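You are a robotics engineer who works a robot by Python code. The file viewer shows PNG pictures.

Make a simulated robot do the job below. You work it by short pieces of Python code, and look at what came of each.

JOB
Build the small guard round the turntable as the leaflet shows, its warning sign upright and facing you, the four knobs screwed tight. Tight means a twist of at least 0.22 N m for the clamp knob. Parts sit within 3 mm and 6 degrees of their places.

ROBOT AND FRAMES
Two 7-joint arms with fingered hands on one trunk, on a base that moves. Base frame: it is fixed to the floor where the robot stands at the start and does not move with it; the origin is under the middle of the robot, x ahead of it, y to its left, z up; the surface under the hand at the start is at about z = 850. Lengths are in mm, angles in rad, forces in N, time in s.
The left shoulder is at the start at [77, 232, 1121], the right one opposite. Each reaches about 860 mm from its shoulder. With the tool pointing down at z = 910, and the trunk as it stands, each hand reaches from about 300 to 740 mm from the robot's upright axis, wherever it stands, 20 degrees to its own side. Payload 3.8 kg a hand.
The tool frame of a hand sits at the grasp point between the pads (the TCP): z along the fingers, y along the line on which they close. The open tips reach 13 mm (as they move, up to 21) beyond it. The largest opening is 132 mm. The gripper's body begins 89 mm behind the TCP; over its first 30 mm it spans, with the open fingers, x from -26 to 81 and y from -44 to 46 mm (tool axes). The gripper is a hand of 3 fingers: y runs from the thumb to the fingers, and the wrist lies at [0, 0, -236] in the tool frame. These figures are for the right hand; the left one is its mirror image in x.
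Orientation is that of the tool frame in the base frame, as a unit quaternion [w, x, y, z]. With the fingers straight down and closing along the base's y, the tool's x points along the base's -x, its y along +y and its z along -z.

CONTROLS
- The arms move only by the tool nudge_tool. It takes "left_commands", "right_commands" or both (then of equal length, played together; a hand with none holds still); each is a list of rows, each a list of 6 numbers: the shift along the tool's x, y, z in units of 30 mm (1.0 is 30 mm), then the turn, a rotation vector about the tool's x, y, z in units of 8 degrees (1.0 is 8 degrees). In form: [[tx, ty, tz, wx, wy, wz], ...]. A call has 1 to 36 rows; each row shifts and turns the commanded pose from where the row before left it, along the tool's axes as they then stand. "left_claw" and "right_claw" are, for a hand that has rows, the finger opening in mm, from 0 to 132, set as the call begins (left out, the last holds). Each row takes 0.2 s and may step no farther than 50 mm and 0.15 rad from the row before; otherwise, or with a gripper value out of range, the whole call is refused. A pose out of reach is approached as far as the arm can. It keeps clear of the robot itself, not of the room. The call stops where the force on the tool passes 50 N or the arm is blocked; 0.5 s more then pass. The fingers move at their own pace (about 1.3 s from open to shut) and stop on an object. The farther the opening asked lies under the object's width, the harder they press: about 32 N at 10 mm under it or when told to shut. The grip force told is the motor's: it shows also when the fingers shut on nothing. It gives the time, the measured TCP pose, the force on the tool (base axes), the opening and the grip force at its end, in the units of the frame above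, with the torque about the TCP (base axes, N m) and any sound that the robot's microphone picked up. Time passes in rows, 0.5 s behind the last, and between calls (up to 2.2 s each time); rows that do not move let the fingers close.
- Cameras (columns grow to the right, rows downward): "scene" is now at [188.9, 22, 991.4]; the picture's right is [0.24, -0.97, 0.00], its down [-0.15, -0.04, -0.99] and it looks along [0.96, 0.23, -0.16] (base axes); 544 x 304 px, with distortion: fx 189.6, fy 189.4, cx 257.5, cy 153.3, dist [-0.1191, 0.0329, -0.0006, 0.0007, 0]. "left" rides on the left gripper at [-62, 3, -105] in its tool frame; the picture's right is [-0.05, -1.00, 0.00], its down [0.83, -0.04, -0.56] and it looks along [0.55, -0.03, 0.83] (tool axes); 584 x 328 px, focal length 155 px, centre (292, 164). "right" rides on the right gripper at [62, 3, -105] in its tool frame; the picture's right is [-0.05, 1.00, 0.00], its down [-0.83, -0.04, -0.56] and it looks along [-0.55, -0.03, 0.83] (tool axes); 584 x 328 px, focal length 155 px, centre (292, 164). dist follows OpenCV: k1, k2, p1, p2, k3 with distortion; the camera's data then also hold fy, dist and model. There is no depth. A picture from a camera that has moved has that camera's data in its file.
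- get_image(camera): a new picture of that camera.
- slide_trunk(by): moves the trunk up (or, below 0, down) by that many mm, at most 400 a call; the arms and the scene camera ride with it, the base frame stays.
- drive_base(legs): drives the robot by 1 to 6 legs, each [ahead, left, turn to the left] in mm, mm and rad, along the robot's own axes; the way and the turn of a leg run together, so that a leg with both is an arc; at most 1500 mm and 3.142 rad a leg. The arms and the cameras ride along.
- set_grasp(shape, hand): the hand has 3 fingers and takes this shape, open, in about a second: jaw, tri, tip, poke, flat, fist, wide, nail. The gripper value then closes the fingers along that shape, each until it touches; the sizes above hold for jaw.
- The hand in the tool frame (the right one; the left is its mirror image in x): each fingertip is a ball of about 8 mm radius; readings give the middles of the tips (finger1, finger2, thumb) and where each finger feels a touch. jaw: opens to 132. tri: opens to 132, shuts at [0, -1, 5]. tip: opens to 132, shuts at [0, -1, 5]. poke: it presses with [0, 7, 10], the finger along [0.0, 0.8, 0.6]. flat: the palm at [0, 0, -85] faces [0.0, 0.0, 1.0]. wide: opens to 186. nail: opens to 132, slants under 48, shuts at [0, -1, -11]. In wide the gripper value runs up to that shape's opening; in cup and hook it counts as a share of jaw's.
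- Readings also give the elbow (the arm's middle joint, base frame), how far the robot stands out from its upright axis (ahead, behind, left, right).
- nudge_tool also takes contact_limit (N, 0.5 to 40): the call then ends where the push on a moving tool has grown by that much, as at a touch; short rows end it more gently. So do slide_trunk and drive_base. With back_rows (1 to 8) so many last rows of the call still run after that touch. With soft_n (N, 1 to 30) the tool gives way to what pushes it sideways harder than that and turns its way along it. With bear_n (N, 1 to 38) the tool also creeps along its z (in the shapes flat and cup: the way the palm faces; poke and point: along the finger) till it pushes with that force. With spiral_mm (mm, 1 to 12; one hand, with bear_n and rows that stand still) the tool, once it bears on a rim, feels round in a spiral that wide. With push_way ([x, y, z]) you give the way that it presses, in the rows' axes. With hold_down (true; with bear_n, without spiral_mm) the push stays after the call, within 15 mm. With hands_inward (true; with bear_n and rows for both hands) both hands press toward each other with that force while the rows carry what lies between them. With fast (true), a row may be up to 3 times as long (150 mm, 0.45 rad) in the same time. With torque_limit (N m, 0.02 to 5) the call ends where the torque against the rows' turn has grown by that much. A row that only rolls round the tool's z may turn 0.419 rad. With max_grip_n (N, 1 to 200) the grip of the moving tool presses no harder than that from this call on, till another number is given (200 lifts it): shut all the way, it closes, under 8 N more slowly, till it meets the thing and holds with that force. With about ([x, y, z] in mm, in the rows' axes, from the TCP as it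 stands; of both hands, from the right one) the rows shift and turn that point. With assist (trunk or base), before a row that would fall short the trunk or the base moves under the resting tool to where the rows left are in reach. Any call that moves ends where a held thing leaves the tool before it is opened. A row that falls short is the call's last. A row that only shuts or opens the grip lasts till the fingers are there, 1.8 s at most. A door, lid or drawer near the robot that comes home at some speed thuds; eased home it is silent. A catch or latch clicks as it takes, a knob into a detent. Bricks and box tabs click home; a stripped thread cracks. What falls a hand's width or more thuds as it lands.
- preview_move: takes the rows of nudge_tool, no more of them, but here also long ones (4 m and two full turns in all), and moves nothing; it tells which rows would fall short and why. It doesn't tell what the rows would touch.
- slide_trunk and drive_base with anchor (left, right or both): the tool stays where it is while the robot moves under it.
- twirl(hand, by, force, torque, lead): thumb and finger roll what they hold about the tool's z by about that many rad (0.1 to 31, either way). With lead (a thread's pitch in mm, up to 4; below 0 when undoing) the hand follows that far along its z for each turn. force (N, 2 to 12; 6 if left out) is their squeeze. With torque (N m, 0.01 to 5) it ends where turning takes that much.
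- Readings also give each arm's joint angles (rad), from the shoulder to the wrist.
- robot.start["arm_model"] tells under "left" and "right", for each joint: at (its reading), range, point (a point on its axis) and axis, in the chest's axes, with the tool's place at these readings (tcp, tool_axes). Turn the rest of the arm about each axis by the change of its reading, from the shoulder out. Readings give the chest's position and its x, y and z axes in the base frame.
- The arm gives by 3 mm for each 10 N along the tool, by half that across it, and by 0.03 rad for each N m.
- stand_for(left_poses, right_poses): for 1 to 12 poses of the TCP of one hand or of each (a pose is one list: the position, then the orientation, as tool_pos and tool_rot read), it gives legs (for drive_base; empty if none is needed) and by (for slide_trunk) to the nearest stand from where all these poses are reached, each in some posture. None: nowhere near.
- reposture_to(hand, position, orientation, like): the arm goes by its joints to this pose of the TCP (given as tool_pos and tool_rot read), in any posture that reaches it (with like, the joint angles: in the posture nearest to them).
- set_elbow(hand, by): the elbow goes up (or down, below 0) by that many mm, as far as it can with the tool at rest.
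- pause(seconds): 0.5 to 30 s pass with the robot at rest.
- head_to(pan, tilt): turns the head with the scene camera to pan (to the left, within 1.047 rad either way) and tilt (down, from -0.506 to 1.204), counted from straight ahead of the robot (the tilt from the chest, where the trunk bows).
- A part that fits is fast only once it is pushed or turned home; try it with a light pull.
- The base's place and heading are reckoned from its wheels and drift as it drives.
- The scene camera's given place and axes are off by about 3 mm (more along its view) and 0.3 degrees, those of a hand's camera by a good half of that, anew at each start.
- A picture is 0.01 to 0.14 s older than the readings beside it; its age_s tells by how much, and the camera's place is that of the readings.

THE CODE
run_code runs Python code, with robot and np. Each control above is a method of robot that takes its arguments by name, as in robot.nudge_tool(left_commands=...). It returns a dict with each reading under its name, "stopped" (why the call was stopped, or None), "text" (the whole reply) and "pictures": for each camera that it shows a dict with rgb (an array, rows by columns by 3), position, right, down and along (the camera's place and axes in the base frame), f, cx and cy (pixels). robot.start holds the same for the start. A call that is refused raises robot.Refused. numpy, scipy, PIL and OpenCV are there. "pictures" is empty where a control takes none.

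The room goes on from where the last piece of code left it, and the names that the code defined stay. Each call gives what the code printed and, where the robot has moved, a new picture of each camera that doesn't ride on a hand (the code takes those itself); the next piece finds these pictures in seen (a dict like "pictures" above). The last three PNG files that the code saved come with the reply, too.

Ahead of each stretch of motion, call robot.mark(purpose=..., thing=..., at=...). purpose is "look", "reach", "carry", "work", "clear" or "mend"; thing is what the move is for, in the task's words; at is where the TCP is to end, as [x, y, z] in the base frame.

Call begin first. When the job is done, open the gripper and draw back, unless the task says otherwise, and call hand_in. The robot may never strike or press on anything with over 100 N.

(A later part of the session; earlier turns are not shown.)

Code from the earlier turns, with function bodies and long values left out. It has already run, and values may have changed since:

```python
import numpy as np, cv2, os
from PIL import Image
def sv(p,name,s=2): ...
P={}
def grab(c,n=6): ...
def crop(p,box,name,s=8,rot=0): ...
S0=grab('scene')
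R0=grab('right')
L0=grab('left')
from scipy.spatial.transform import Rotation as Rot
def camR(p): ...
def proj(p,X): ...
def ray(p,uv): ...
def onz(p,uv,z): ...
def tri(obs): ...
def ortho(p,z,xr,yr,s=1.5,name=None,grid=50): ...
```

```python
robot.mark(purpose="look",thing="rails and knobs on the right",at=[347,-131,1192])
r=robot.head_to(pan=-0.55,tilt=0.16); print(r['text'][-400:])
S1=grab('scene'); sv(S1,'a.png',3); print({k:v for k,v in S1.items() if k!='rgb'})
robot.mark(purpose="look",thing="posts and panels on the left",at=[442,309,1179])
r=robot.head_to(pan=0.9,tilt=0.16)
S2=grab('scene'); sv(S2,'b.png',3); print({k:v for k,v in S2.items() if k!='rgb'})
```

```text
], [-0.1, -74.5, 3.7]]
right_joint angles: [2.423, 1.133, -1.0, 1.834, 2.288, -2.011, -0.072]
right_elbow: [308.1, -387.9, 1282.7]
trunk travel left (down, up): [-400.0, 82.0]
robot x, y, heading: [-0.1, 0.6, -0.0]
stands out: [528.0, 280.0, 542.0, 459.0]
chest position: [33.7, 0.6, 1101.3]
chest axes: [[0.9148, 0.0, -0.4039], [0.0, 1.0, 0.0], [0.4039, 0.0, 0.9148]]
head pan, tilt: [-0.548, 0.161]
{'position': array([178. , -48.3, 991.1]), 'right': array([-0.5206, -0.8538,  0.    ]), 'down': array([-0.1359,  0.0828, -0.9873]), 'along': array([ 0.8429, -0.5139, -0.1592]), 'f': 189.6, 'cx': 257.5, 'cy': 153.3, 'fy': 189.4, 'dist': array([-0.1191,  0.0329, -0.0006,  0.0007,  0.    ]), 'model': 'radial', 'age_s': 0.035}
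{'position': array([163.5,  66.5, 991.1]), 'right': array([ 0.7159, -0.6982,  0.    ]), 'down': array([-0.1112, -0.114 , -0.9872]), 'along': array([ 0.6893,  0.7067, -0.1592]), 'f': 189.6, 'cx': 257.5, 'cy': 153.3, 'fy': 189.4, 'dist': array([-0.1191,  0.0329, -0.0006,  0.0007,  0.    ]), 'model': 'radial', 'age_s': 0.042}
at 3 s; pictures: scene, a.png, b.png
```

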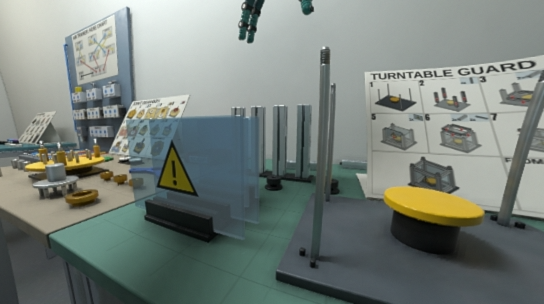

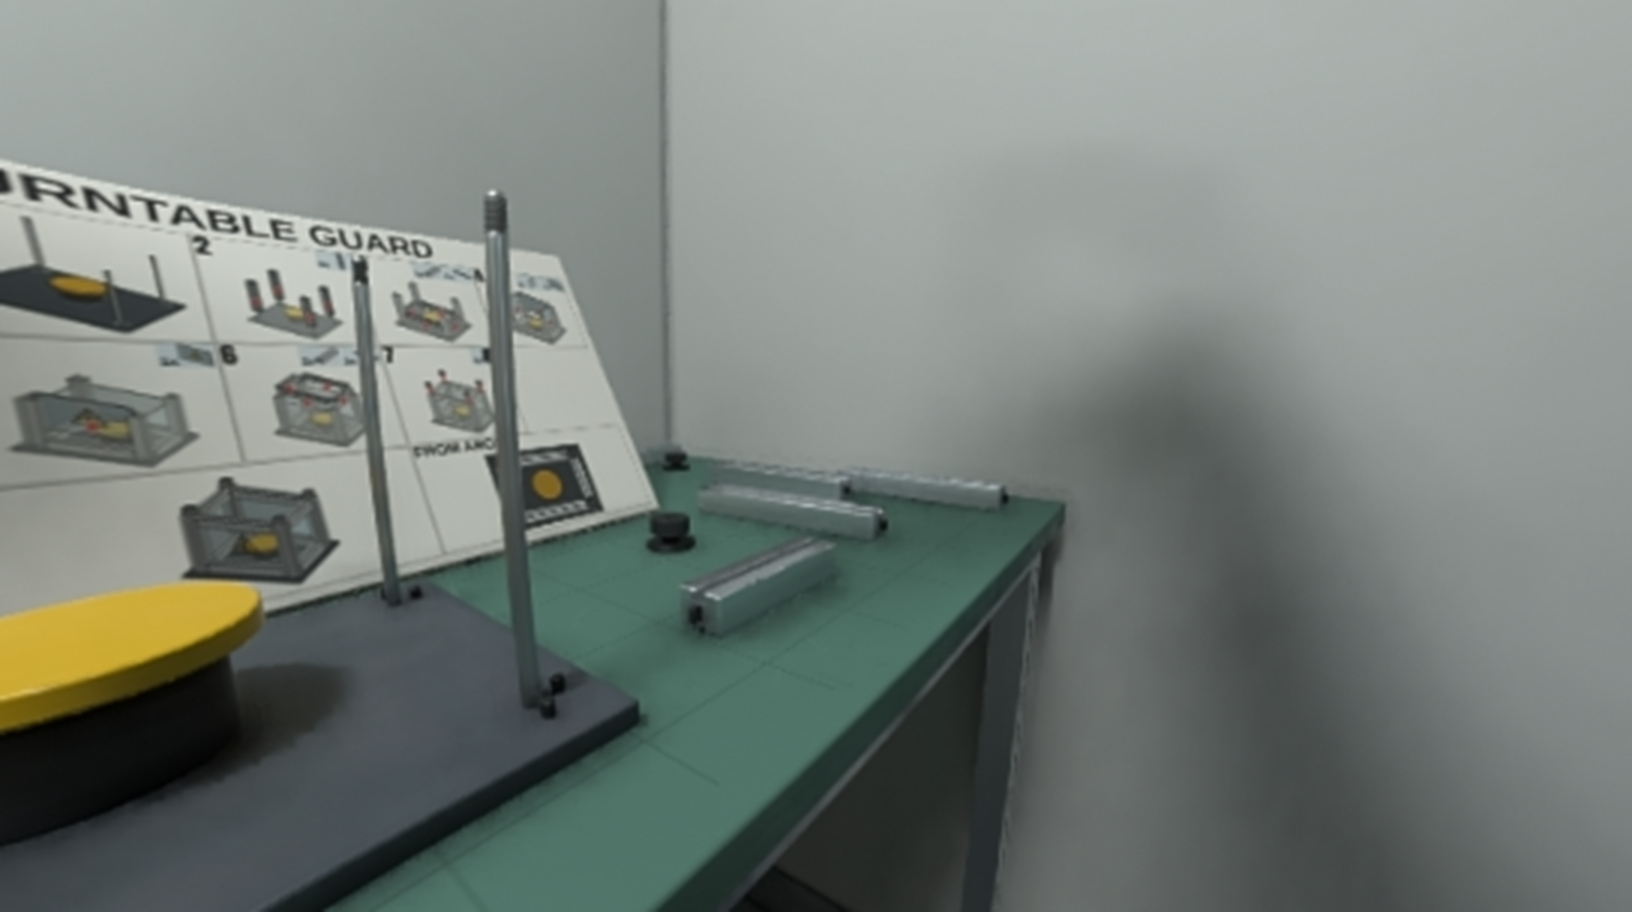

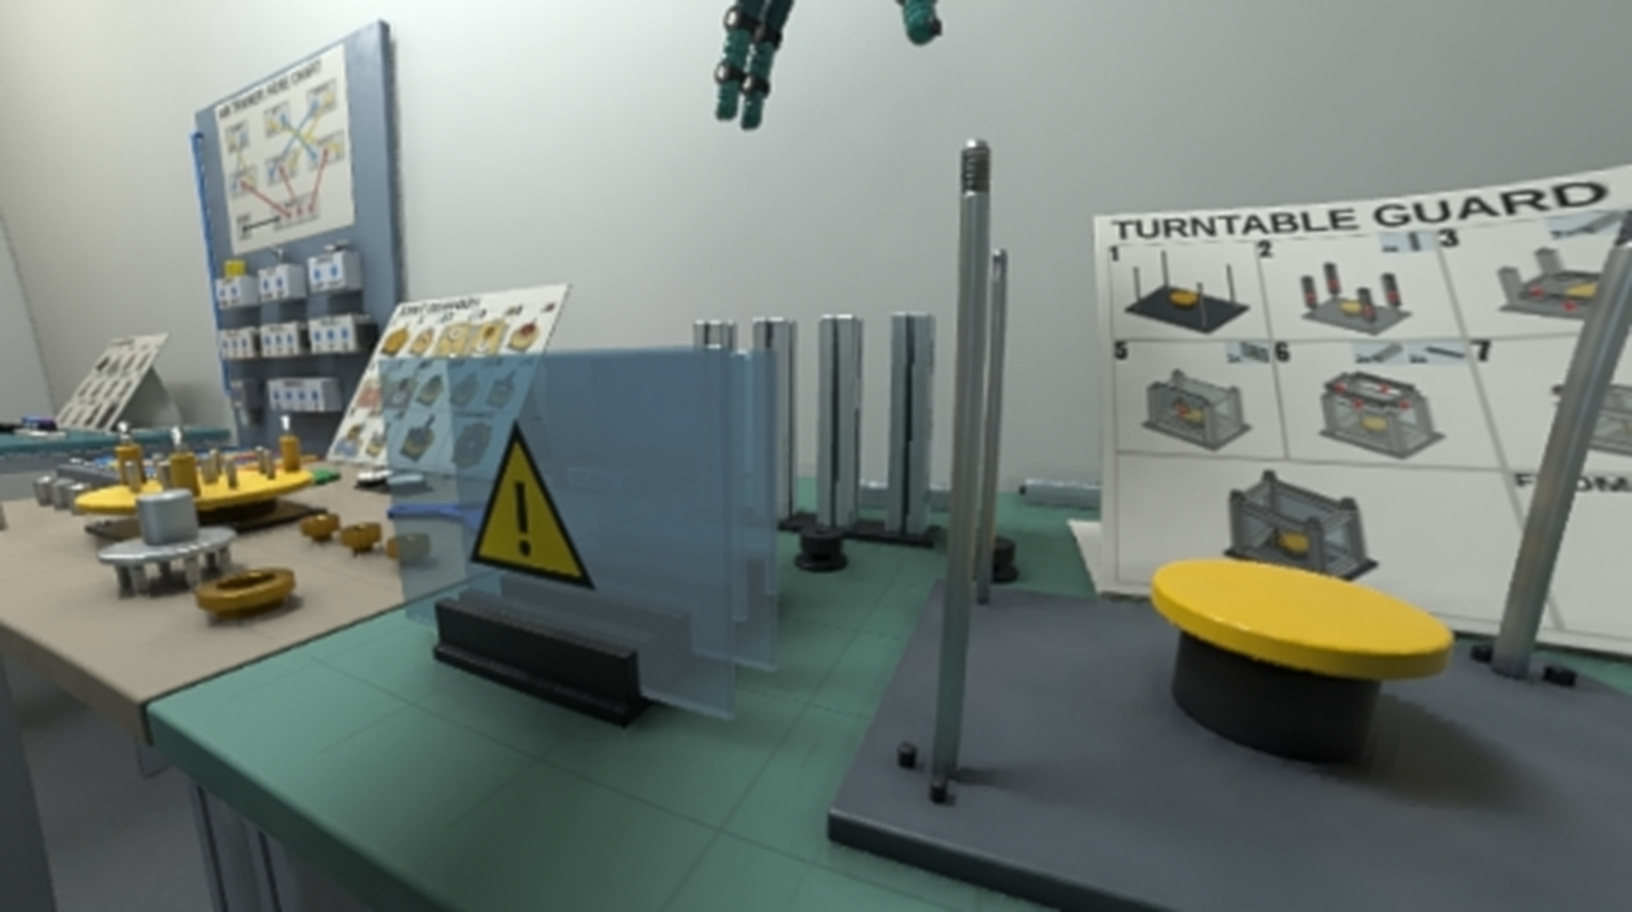

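```python
crop(S2,(360,50,544,210),'a.png',8)
crop(S1,(205,140,350,225),'b.png',10)
crop(L0,(145,0,345,110),'c.png',8)
```

```text
at 3 s; pictures: a.png, b.png, c.png
```

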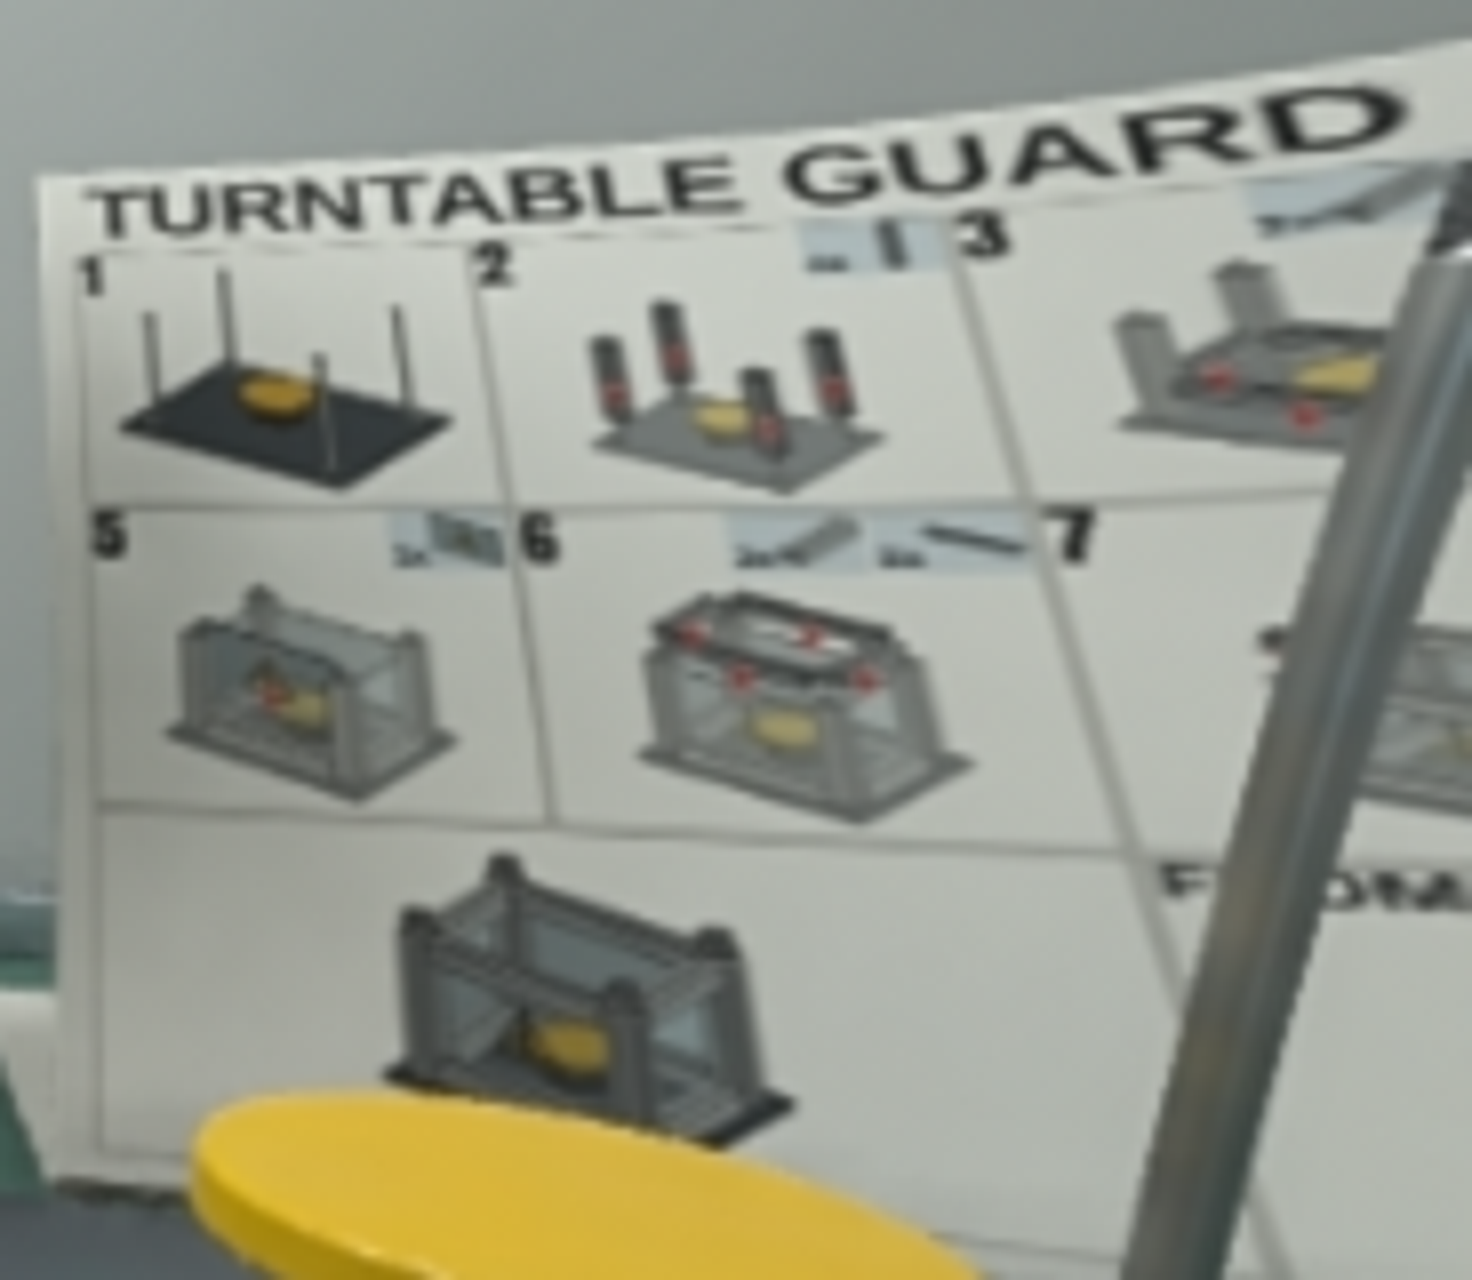

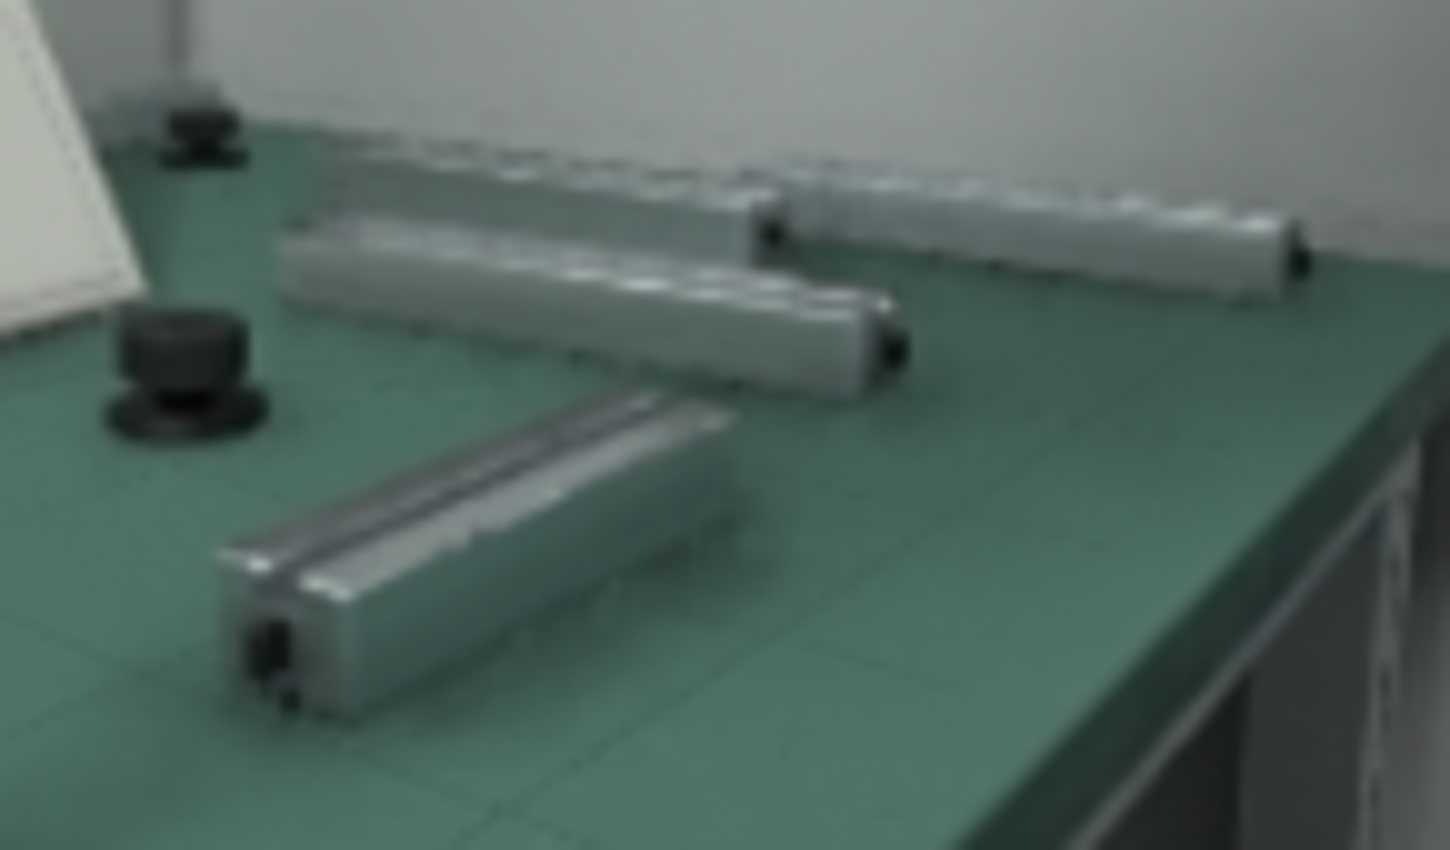

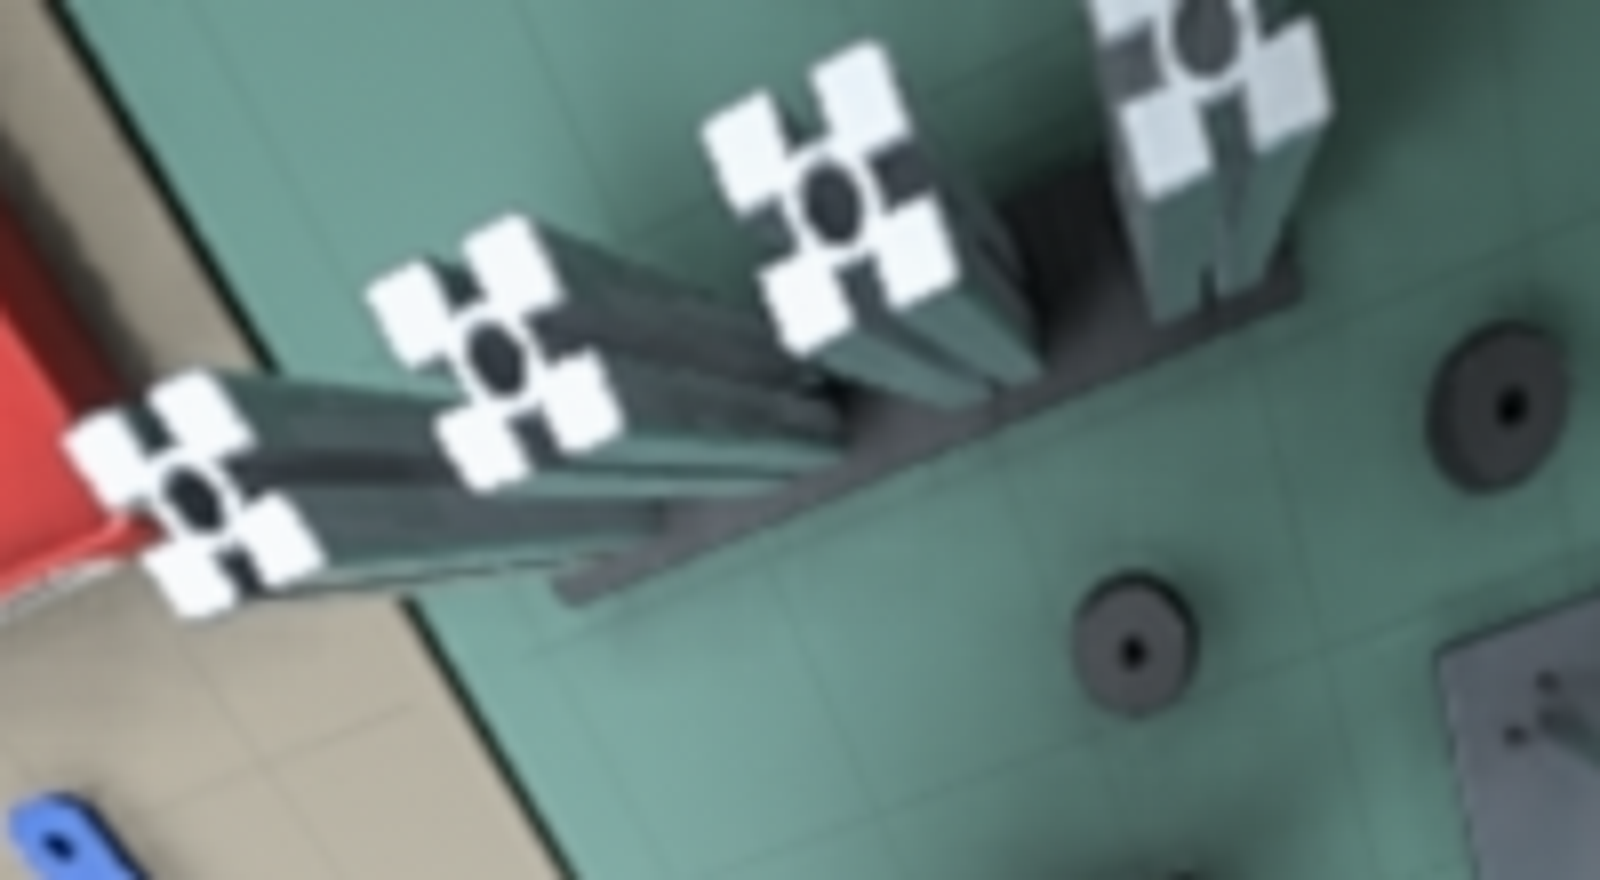

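```python
def montage(items,name,half=14,s=12,cols=4):
    # items: (pic, uv(center), label, [overlay points])
    tiles=[]
    for it in items:
        p,uv,lab=it[:3]
        u0=int(round(uv[0]))-half; v0=int(round(uv[1]))-half
        im=Image.fromarray(p['rgb']).crop((u0,v0,u0+2*half,v0+2*half)).resize((2*half*s,2*half*s),Image.BICUBIC)
        im=np.array(im)
        for k in range(2*half+1):
            if (u0+k)%5==0:
                cv2.line(im,(k*s,0),(k*s,8),(255,255,0),1); cv2.putText(im,str(u0+k),(k*s-12,20),0,0.4,(255,255,0),1)
            if (v0+k)%5==0:
                cv2.line(im,(0,k*s),(8,k*s),(255,255,0),1); cv2.putText(im,str(v0+k),(10,k*s+4),0,0.4,(255,255,0),1)
        pts=it[3] if len(it)>3 else [uv]
        for q in pts:
            cv2.drawMarker(im,(int(round((q[0]-u0)*s)),int(round((q[1]-v0)*s))),(255,0,0),cv2.MARKER_CROSS,11,1)
        cv2.putText(im,lab,(40,2*half*s-8),0,0.5,(255,0,255),1)
        tiles.append(im)
    while len(tiles)%cols: tiles.append(np.zeros_like(tiles[0]))
    Image.fromarray(np.vstack([np.hstack(tiles[i:i+cols]) for i in range(0,len(tiles),cols)])).save(name)
t=lambda a,b:(a/3,b/3)
obs={
'FLt':[(S0,t(450,140)),(S2,t(976,141)),(R0,t(1456,211))],
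'FRt':[(S0,t(1190,183)),(S1,t(495,191)),(R0,t(989,397)),(L0,t(1516,457))],
'BLt':[(S0,t(570,255)),(S2,t(999,251)),(L0,t(1110,327)),(R0,t(1400,465))],
'BRt':[(S0,t(972,265)),(S1,t(360,257)),(L0,t(1678,153)),(R0,t(1047,573))],
'FLb':[(S0,t(503,789)),(R0,t(1212,199)),(L0,t(1040,430))],
'FRb':[(S0,t(1138,723)),(S1,t(531,703)),(R0,t(945,318)),(L0,t(1298,365))],
'BLb':[(S0,t(588,602)),(L0,t(1014,271)),(R0,t(1226,373))],
'BRb':[(S0,t(958,581)),(S1,t(393,600)),(L0,t(1317,163)),(R0,t(993,456))],
'P1':[(L0,t(509,187)),(S2,t(715,321)),(S0,t(283,322))],
'P2':[(L0,t(622,134)),(S2,t(775,319)),(S0,t(361,320))],
'P3':[(L0,t(747,76)),(S2,t(841,317))],
'P4':[(L0,t(888,14)),(S2,t(913,315)),(S0,t(518,317)),(R0,t(1453,568))],
}
for k,o in obs.items():
    X,e=tri(o); print(k,X.round(1),e)
for nm,p,uv in [('railA',S2,t(1022,505)),('railA2',S0,t(660,500)),('railB',S2,t(865,508)),('railB r',S0,t(608,513)),('railB l',S0,t(485,520)),('railC',S2,t(570,490)),('railC',S2,t(620,490)),('knob4',S1,t(676,468)),('corner',S1,t(1065,505))]:
    print(nm,onz(p,uv,850).round())
crop(S2,(170,140,380,200),'a.png',8); crop(S0,(0,140,240,200),'b.png',7); crop(R0,(150,130,300,260),'c.png',9,180)
```

```text
FLt [ 311.9  137.9 1050.9] [[-0.9, 0.6], [3.2, 1.0], [2.7, -1.0]]
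FRt [ 390.2  -66.5 1050.1] [[3.3, 1.4], [-2.7, 0.8], [1.4, -0.8], [3.5, -0.0]]
BLt [ 449.8  193.3 1049.3] [[-1.0, 1.0], [1.4, 1.2], [2.0, -0.4], [3.2, -0.2]]
BRt [ 529.4  -13.6 1050. ] [[2.0, 0.6], [-1.3, 0.3], [2.0, -0.5], [1.1, 0.1]]
FLb [310.3 138.1 865.3] [[-1.4, 0.7], [1.4, -1.5], [1.1, -1.2]]
FRb [388.  -69.2 869.5] [[4.7, -0.5], [0.3, -2.4], [0.8, -1.3], [-1.4, -1.4]]
BLb [452.1 195.4 865.7] [[-1.6, -1.2], [1.2, -2.0], [-0.2, -1.6]]
BRb [533.8 -13.2 864.1] [[1.0, 0.2], [-0.5, 0.4], [2.0, -1.6], [0.8, -0.8]]
P1 [ 492.7  477.5 1033.6] [[0.3, -0.8], [0.3, 0.1], [-1.0, -0.4]]
P2 [ 514.5  422.1 1033.5] [[0.4, -0.8], [0.3, 0.0], [-1.0, -0.2]]
P3 [ 535.3  367.5 1033.3] [[0.1, -0.1], [-0.1, -0.0]]
P4 [ 557.9  310.  1031.7] [[1.6, -1.8], [1.2, 0.6], [-0.4, 0.6], [3.3, -0.1]]
railA [753. 293. 850.]
railA2 [753. 287. 850.]
railB [626. 405. 850.]
railB r [686. 314. 850.]
railB l [628. 417. 850.]
railC [445. 700. 850.]
railC [489. 658. 850.]
knob4 [ 935. -347.  850.]
corner [ 504. -612.  850.]
at 3 s; pictures: a.png, b.png, c.png
```

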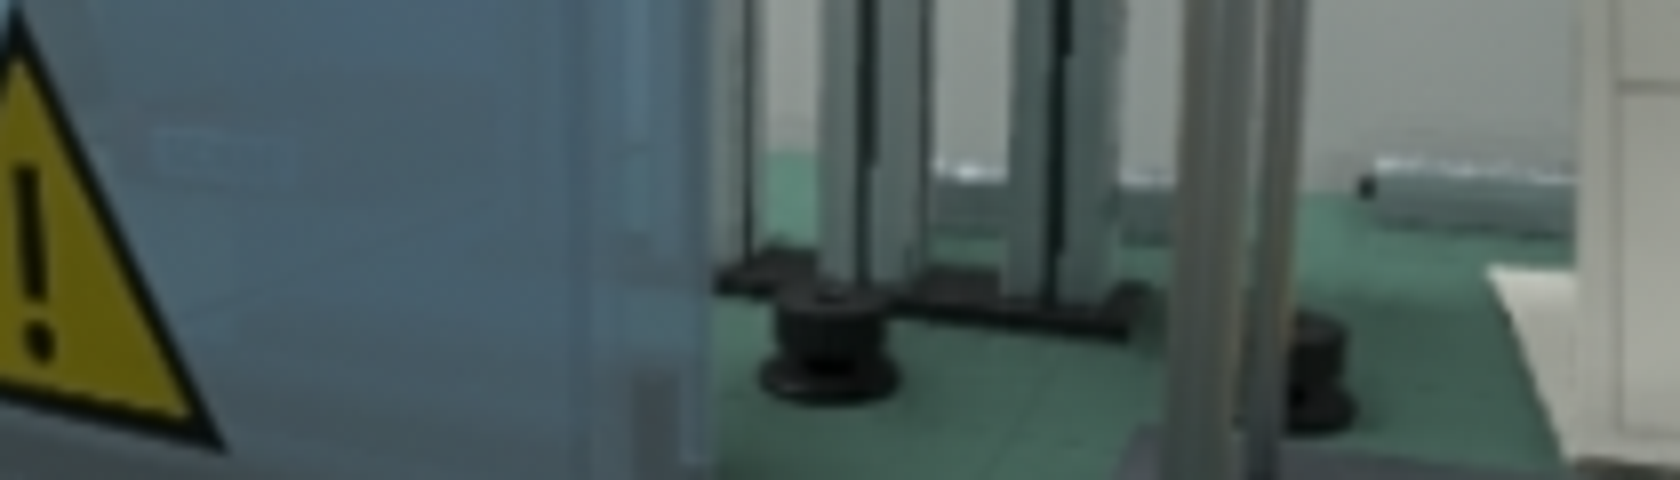

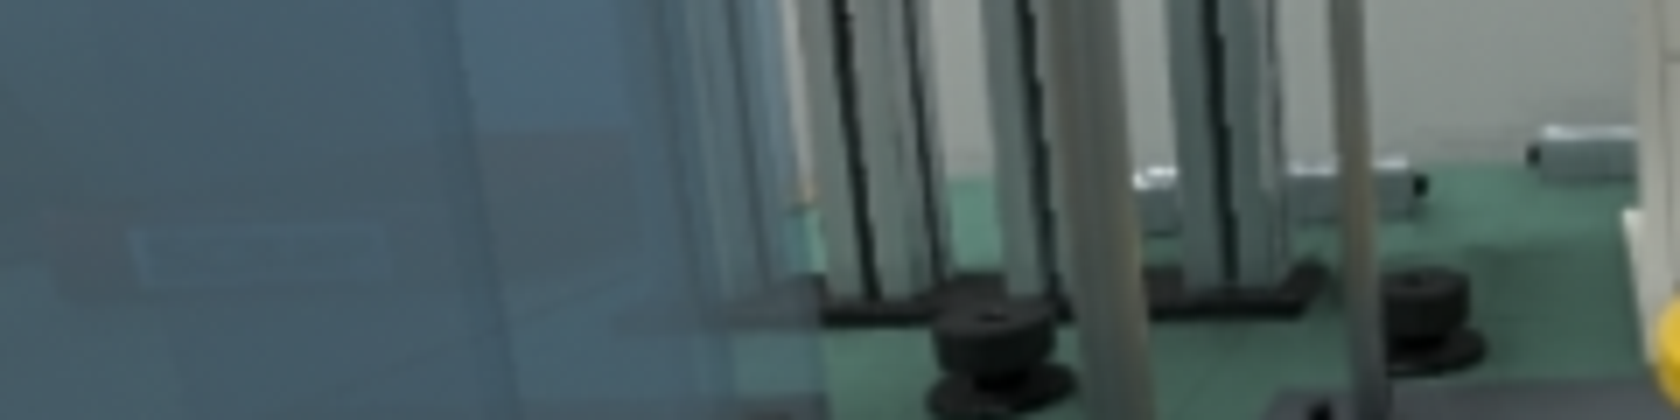

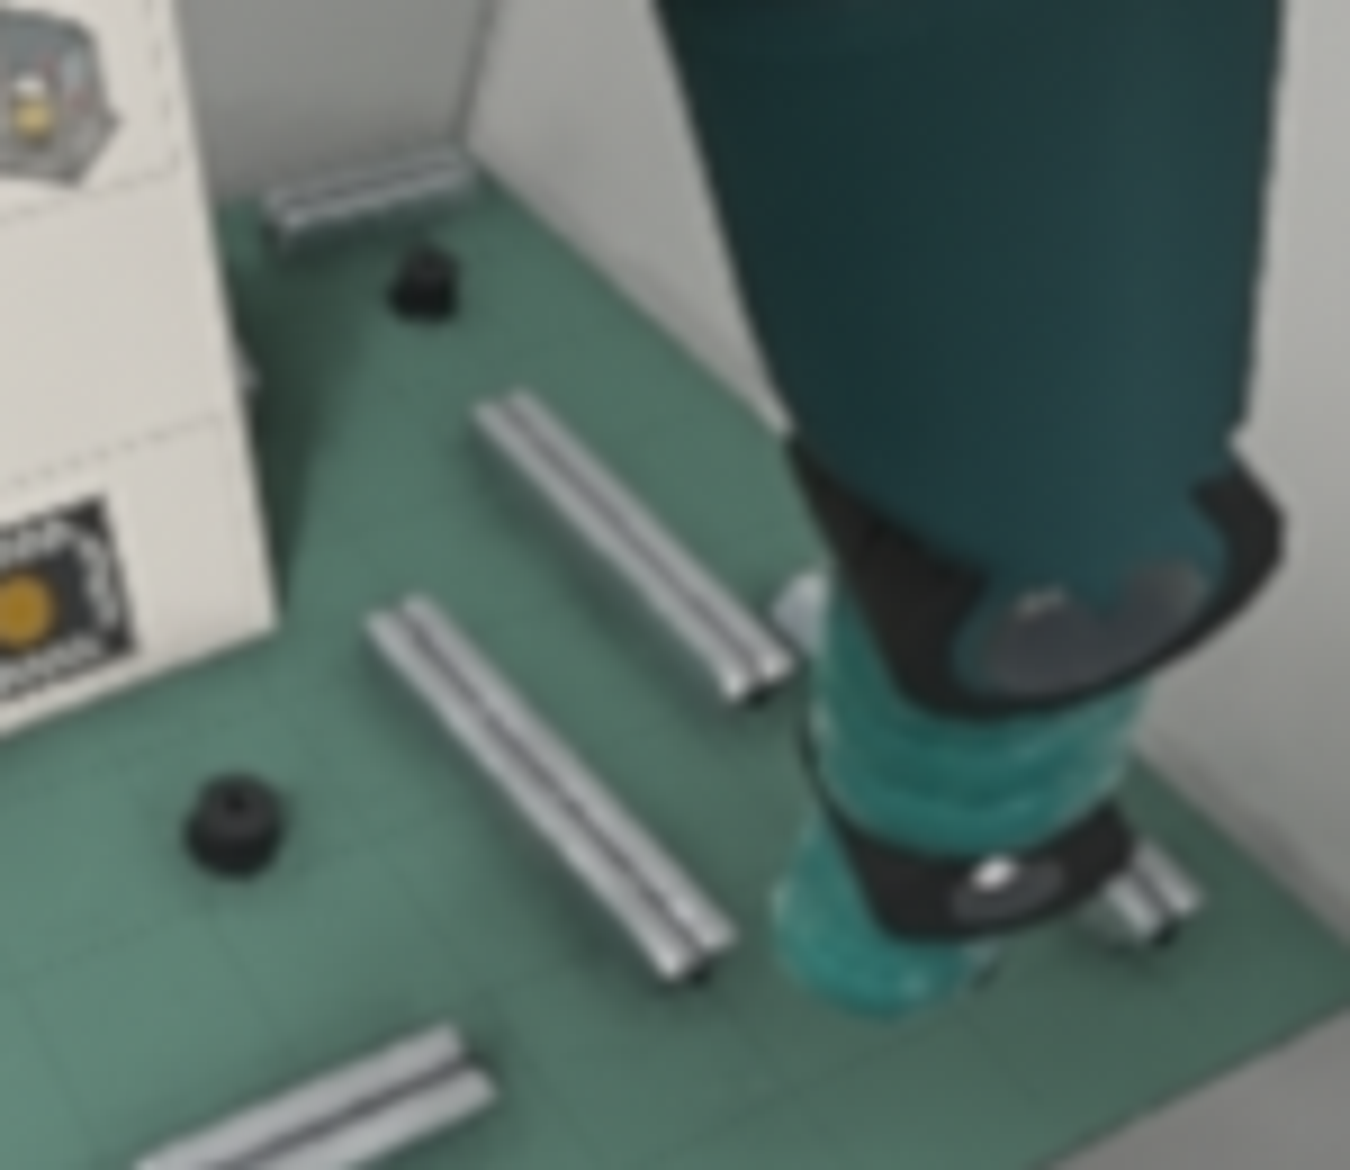

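```python
import time, json
TH=np.radians(21.2); U=np.array([np.cos(TH),np.sin(TH),0]); V=np.array([-np.sin(TH),np.cos(TH),0]); Z=np.array([0,0,1.])
def q2R(q): return Rot.from_quat([q[1],q[2],q[3],q[0]]).as_matrix()
def R2q(R):
    q=Rot.from_matrix(R).as_quat(); return [float(q[3]),float(q[0]),float(q[1]),float(q[2])]
RD=np.diag([-1.,1,-1])
def Rz(a): return Rot.from_rotvec([0,0,np.radians(a)]).as_matrix()
def Rv(ax,a): ax=np.array(ax,float); return Rot.from_rotvec(ax/np.linalg.norm(ax)*np.radians(a)).as_matrix()
def Rdown(yaw): return Rz(yaw)@RD     # yaw in degrees from the start orientation
ST={}
def upd(r):
    for k,v in r.items():
        if k!='pictures': ST[k]=v
    return r
upd(r)
def pose(h): return np.array(ST[h+'_tool_pos'],float), q2R(ST[h+'_tool_rot'])
def rows_from(start,poses):
    p0,R0_=start; rows=[]
    for p,R in poses:
        t=R0_.T@(np.array(p,float)-p0)/30; w=Rot.from_matrix(R0_.T@R).as_rotvec()/np.radians(8)
        rows.append([float(x) for x in np.r_[t,w]]); p0,R0_=np.array(p,float),R
    return rows
def prev(h,poses,start=None):
    rows=rows_from(start or pose(h),poses)
    r=robot.preview_move(**{h+'_commands':rows}); return r
def pl(p,R): return [float(x) for x in p]+R2q(R)
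r=prev('left',[([558,310,1100],Rdown(-69)),([558,310,990],Rdown(-69)),([558,310,1200],Rdown(-69)),([531,-13,1200],Rdown(-69)),([531,-13,990],Rdown(-69))]); print(r['text'])
r=prev('left',[([558,310,1100],Rdown(111)),([558,310,990],Rdown(111)),([558,310,1200],Rdown(111)),([531,-13,1200],Rdown(111)),([531,-13,990],Rdown(111))]); print(r['text'])
a=onz(R0,(269.4,236.1),880);b=onz(R0,(248.3,241.7),880);print(a,b,np.linalg.norm(a-b))
far=(a+b)/2; far[2]=866
for nm,h,p,y in [('far','right',far,111),('far','right',far,-69),('knob4','right',[935,-347,875],21),('railB','left',[670,365,866],-69),('railA','left',[790,230,866],-69),('L2','right',[730,-390,866],21),('L3','right',[605,-485,866],21)]:
    r=robot.stand_for(**{h+'_poses':[pl(p,Rdown(y))]}); print(nm,r['text'])
```

```text
every row is in reach
left fingertips at the last pose, as now bent (base frame): [[605.0, 3.0, 986.0], [596.0, 25.0, 986.0], [461.0, -40.0, 987.0]]
every row is in reach
left fingertips at the last pose, as now bent (base frame): [[458.0, -28.0, 986.0], [467.0, -51.0, 986.0], [601.0, 14.0, 987.0]]
[ 965.37472903 -269.03626059  880.        ] [1007.12897405 -377.70753101  880.        ] 116.41675992730586
far legs: [[225.0, -300.0, 0.0], [0.0, 0.0, 1.047]]
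by: 0.0
far legs: [[225.0, -300.0, 0.0], [0.0, 0.0, 1.047]]
by: 0.0
knob4 legs: [[225.0, -300.0, 0.0], [0.0, 0.0, 1.047]]
by: 0.0
railB legs: [[150.0, -75.0, 0.0]]
by: 0.0
railA legs: [[150.0, -75.0, 0.0], [0.0, 0.0, -0.262]]
by: 0.0
L2 legs: [[150.0, -150.0, 0.0]]
by: 0.0
L3 legs: [[75.0, -75.0, 0.0]]
by: 0.0
at 3 s; pictures: scene
```

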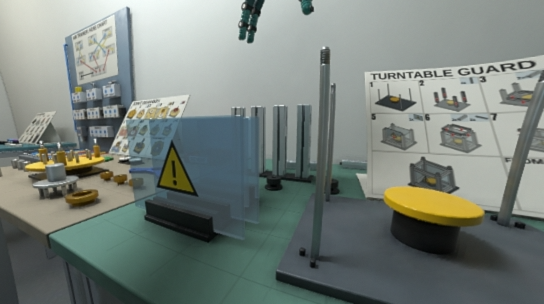

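```python
L1=grab('left'); crop(L1,(230,100,520,320),'a.png',5); crop(L0,(235,100,345,205),'b.png',12); crop(R0,(425,0,584,130),'c.png',9)
print(proj(L1,S2['position']),proj(L1,[99.5,0.6,991]),proj(L1,[33.7,0.6,1101]))
print(L1['position'],ST['left_tool_pos'],ST['head pan, tilt'])
```

```text
[373.15819351 210.0339268 ] [387.16909886 224.68604122] [398.42862942 275.34290972]
[ 501.9  313.6 1283.8] [441.6, 309.4, 1178.9] [0.798, 0.161]
at 3 s; pictures: a.png, b.png, c.png
```

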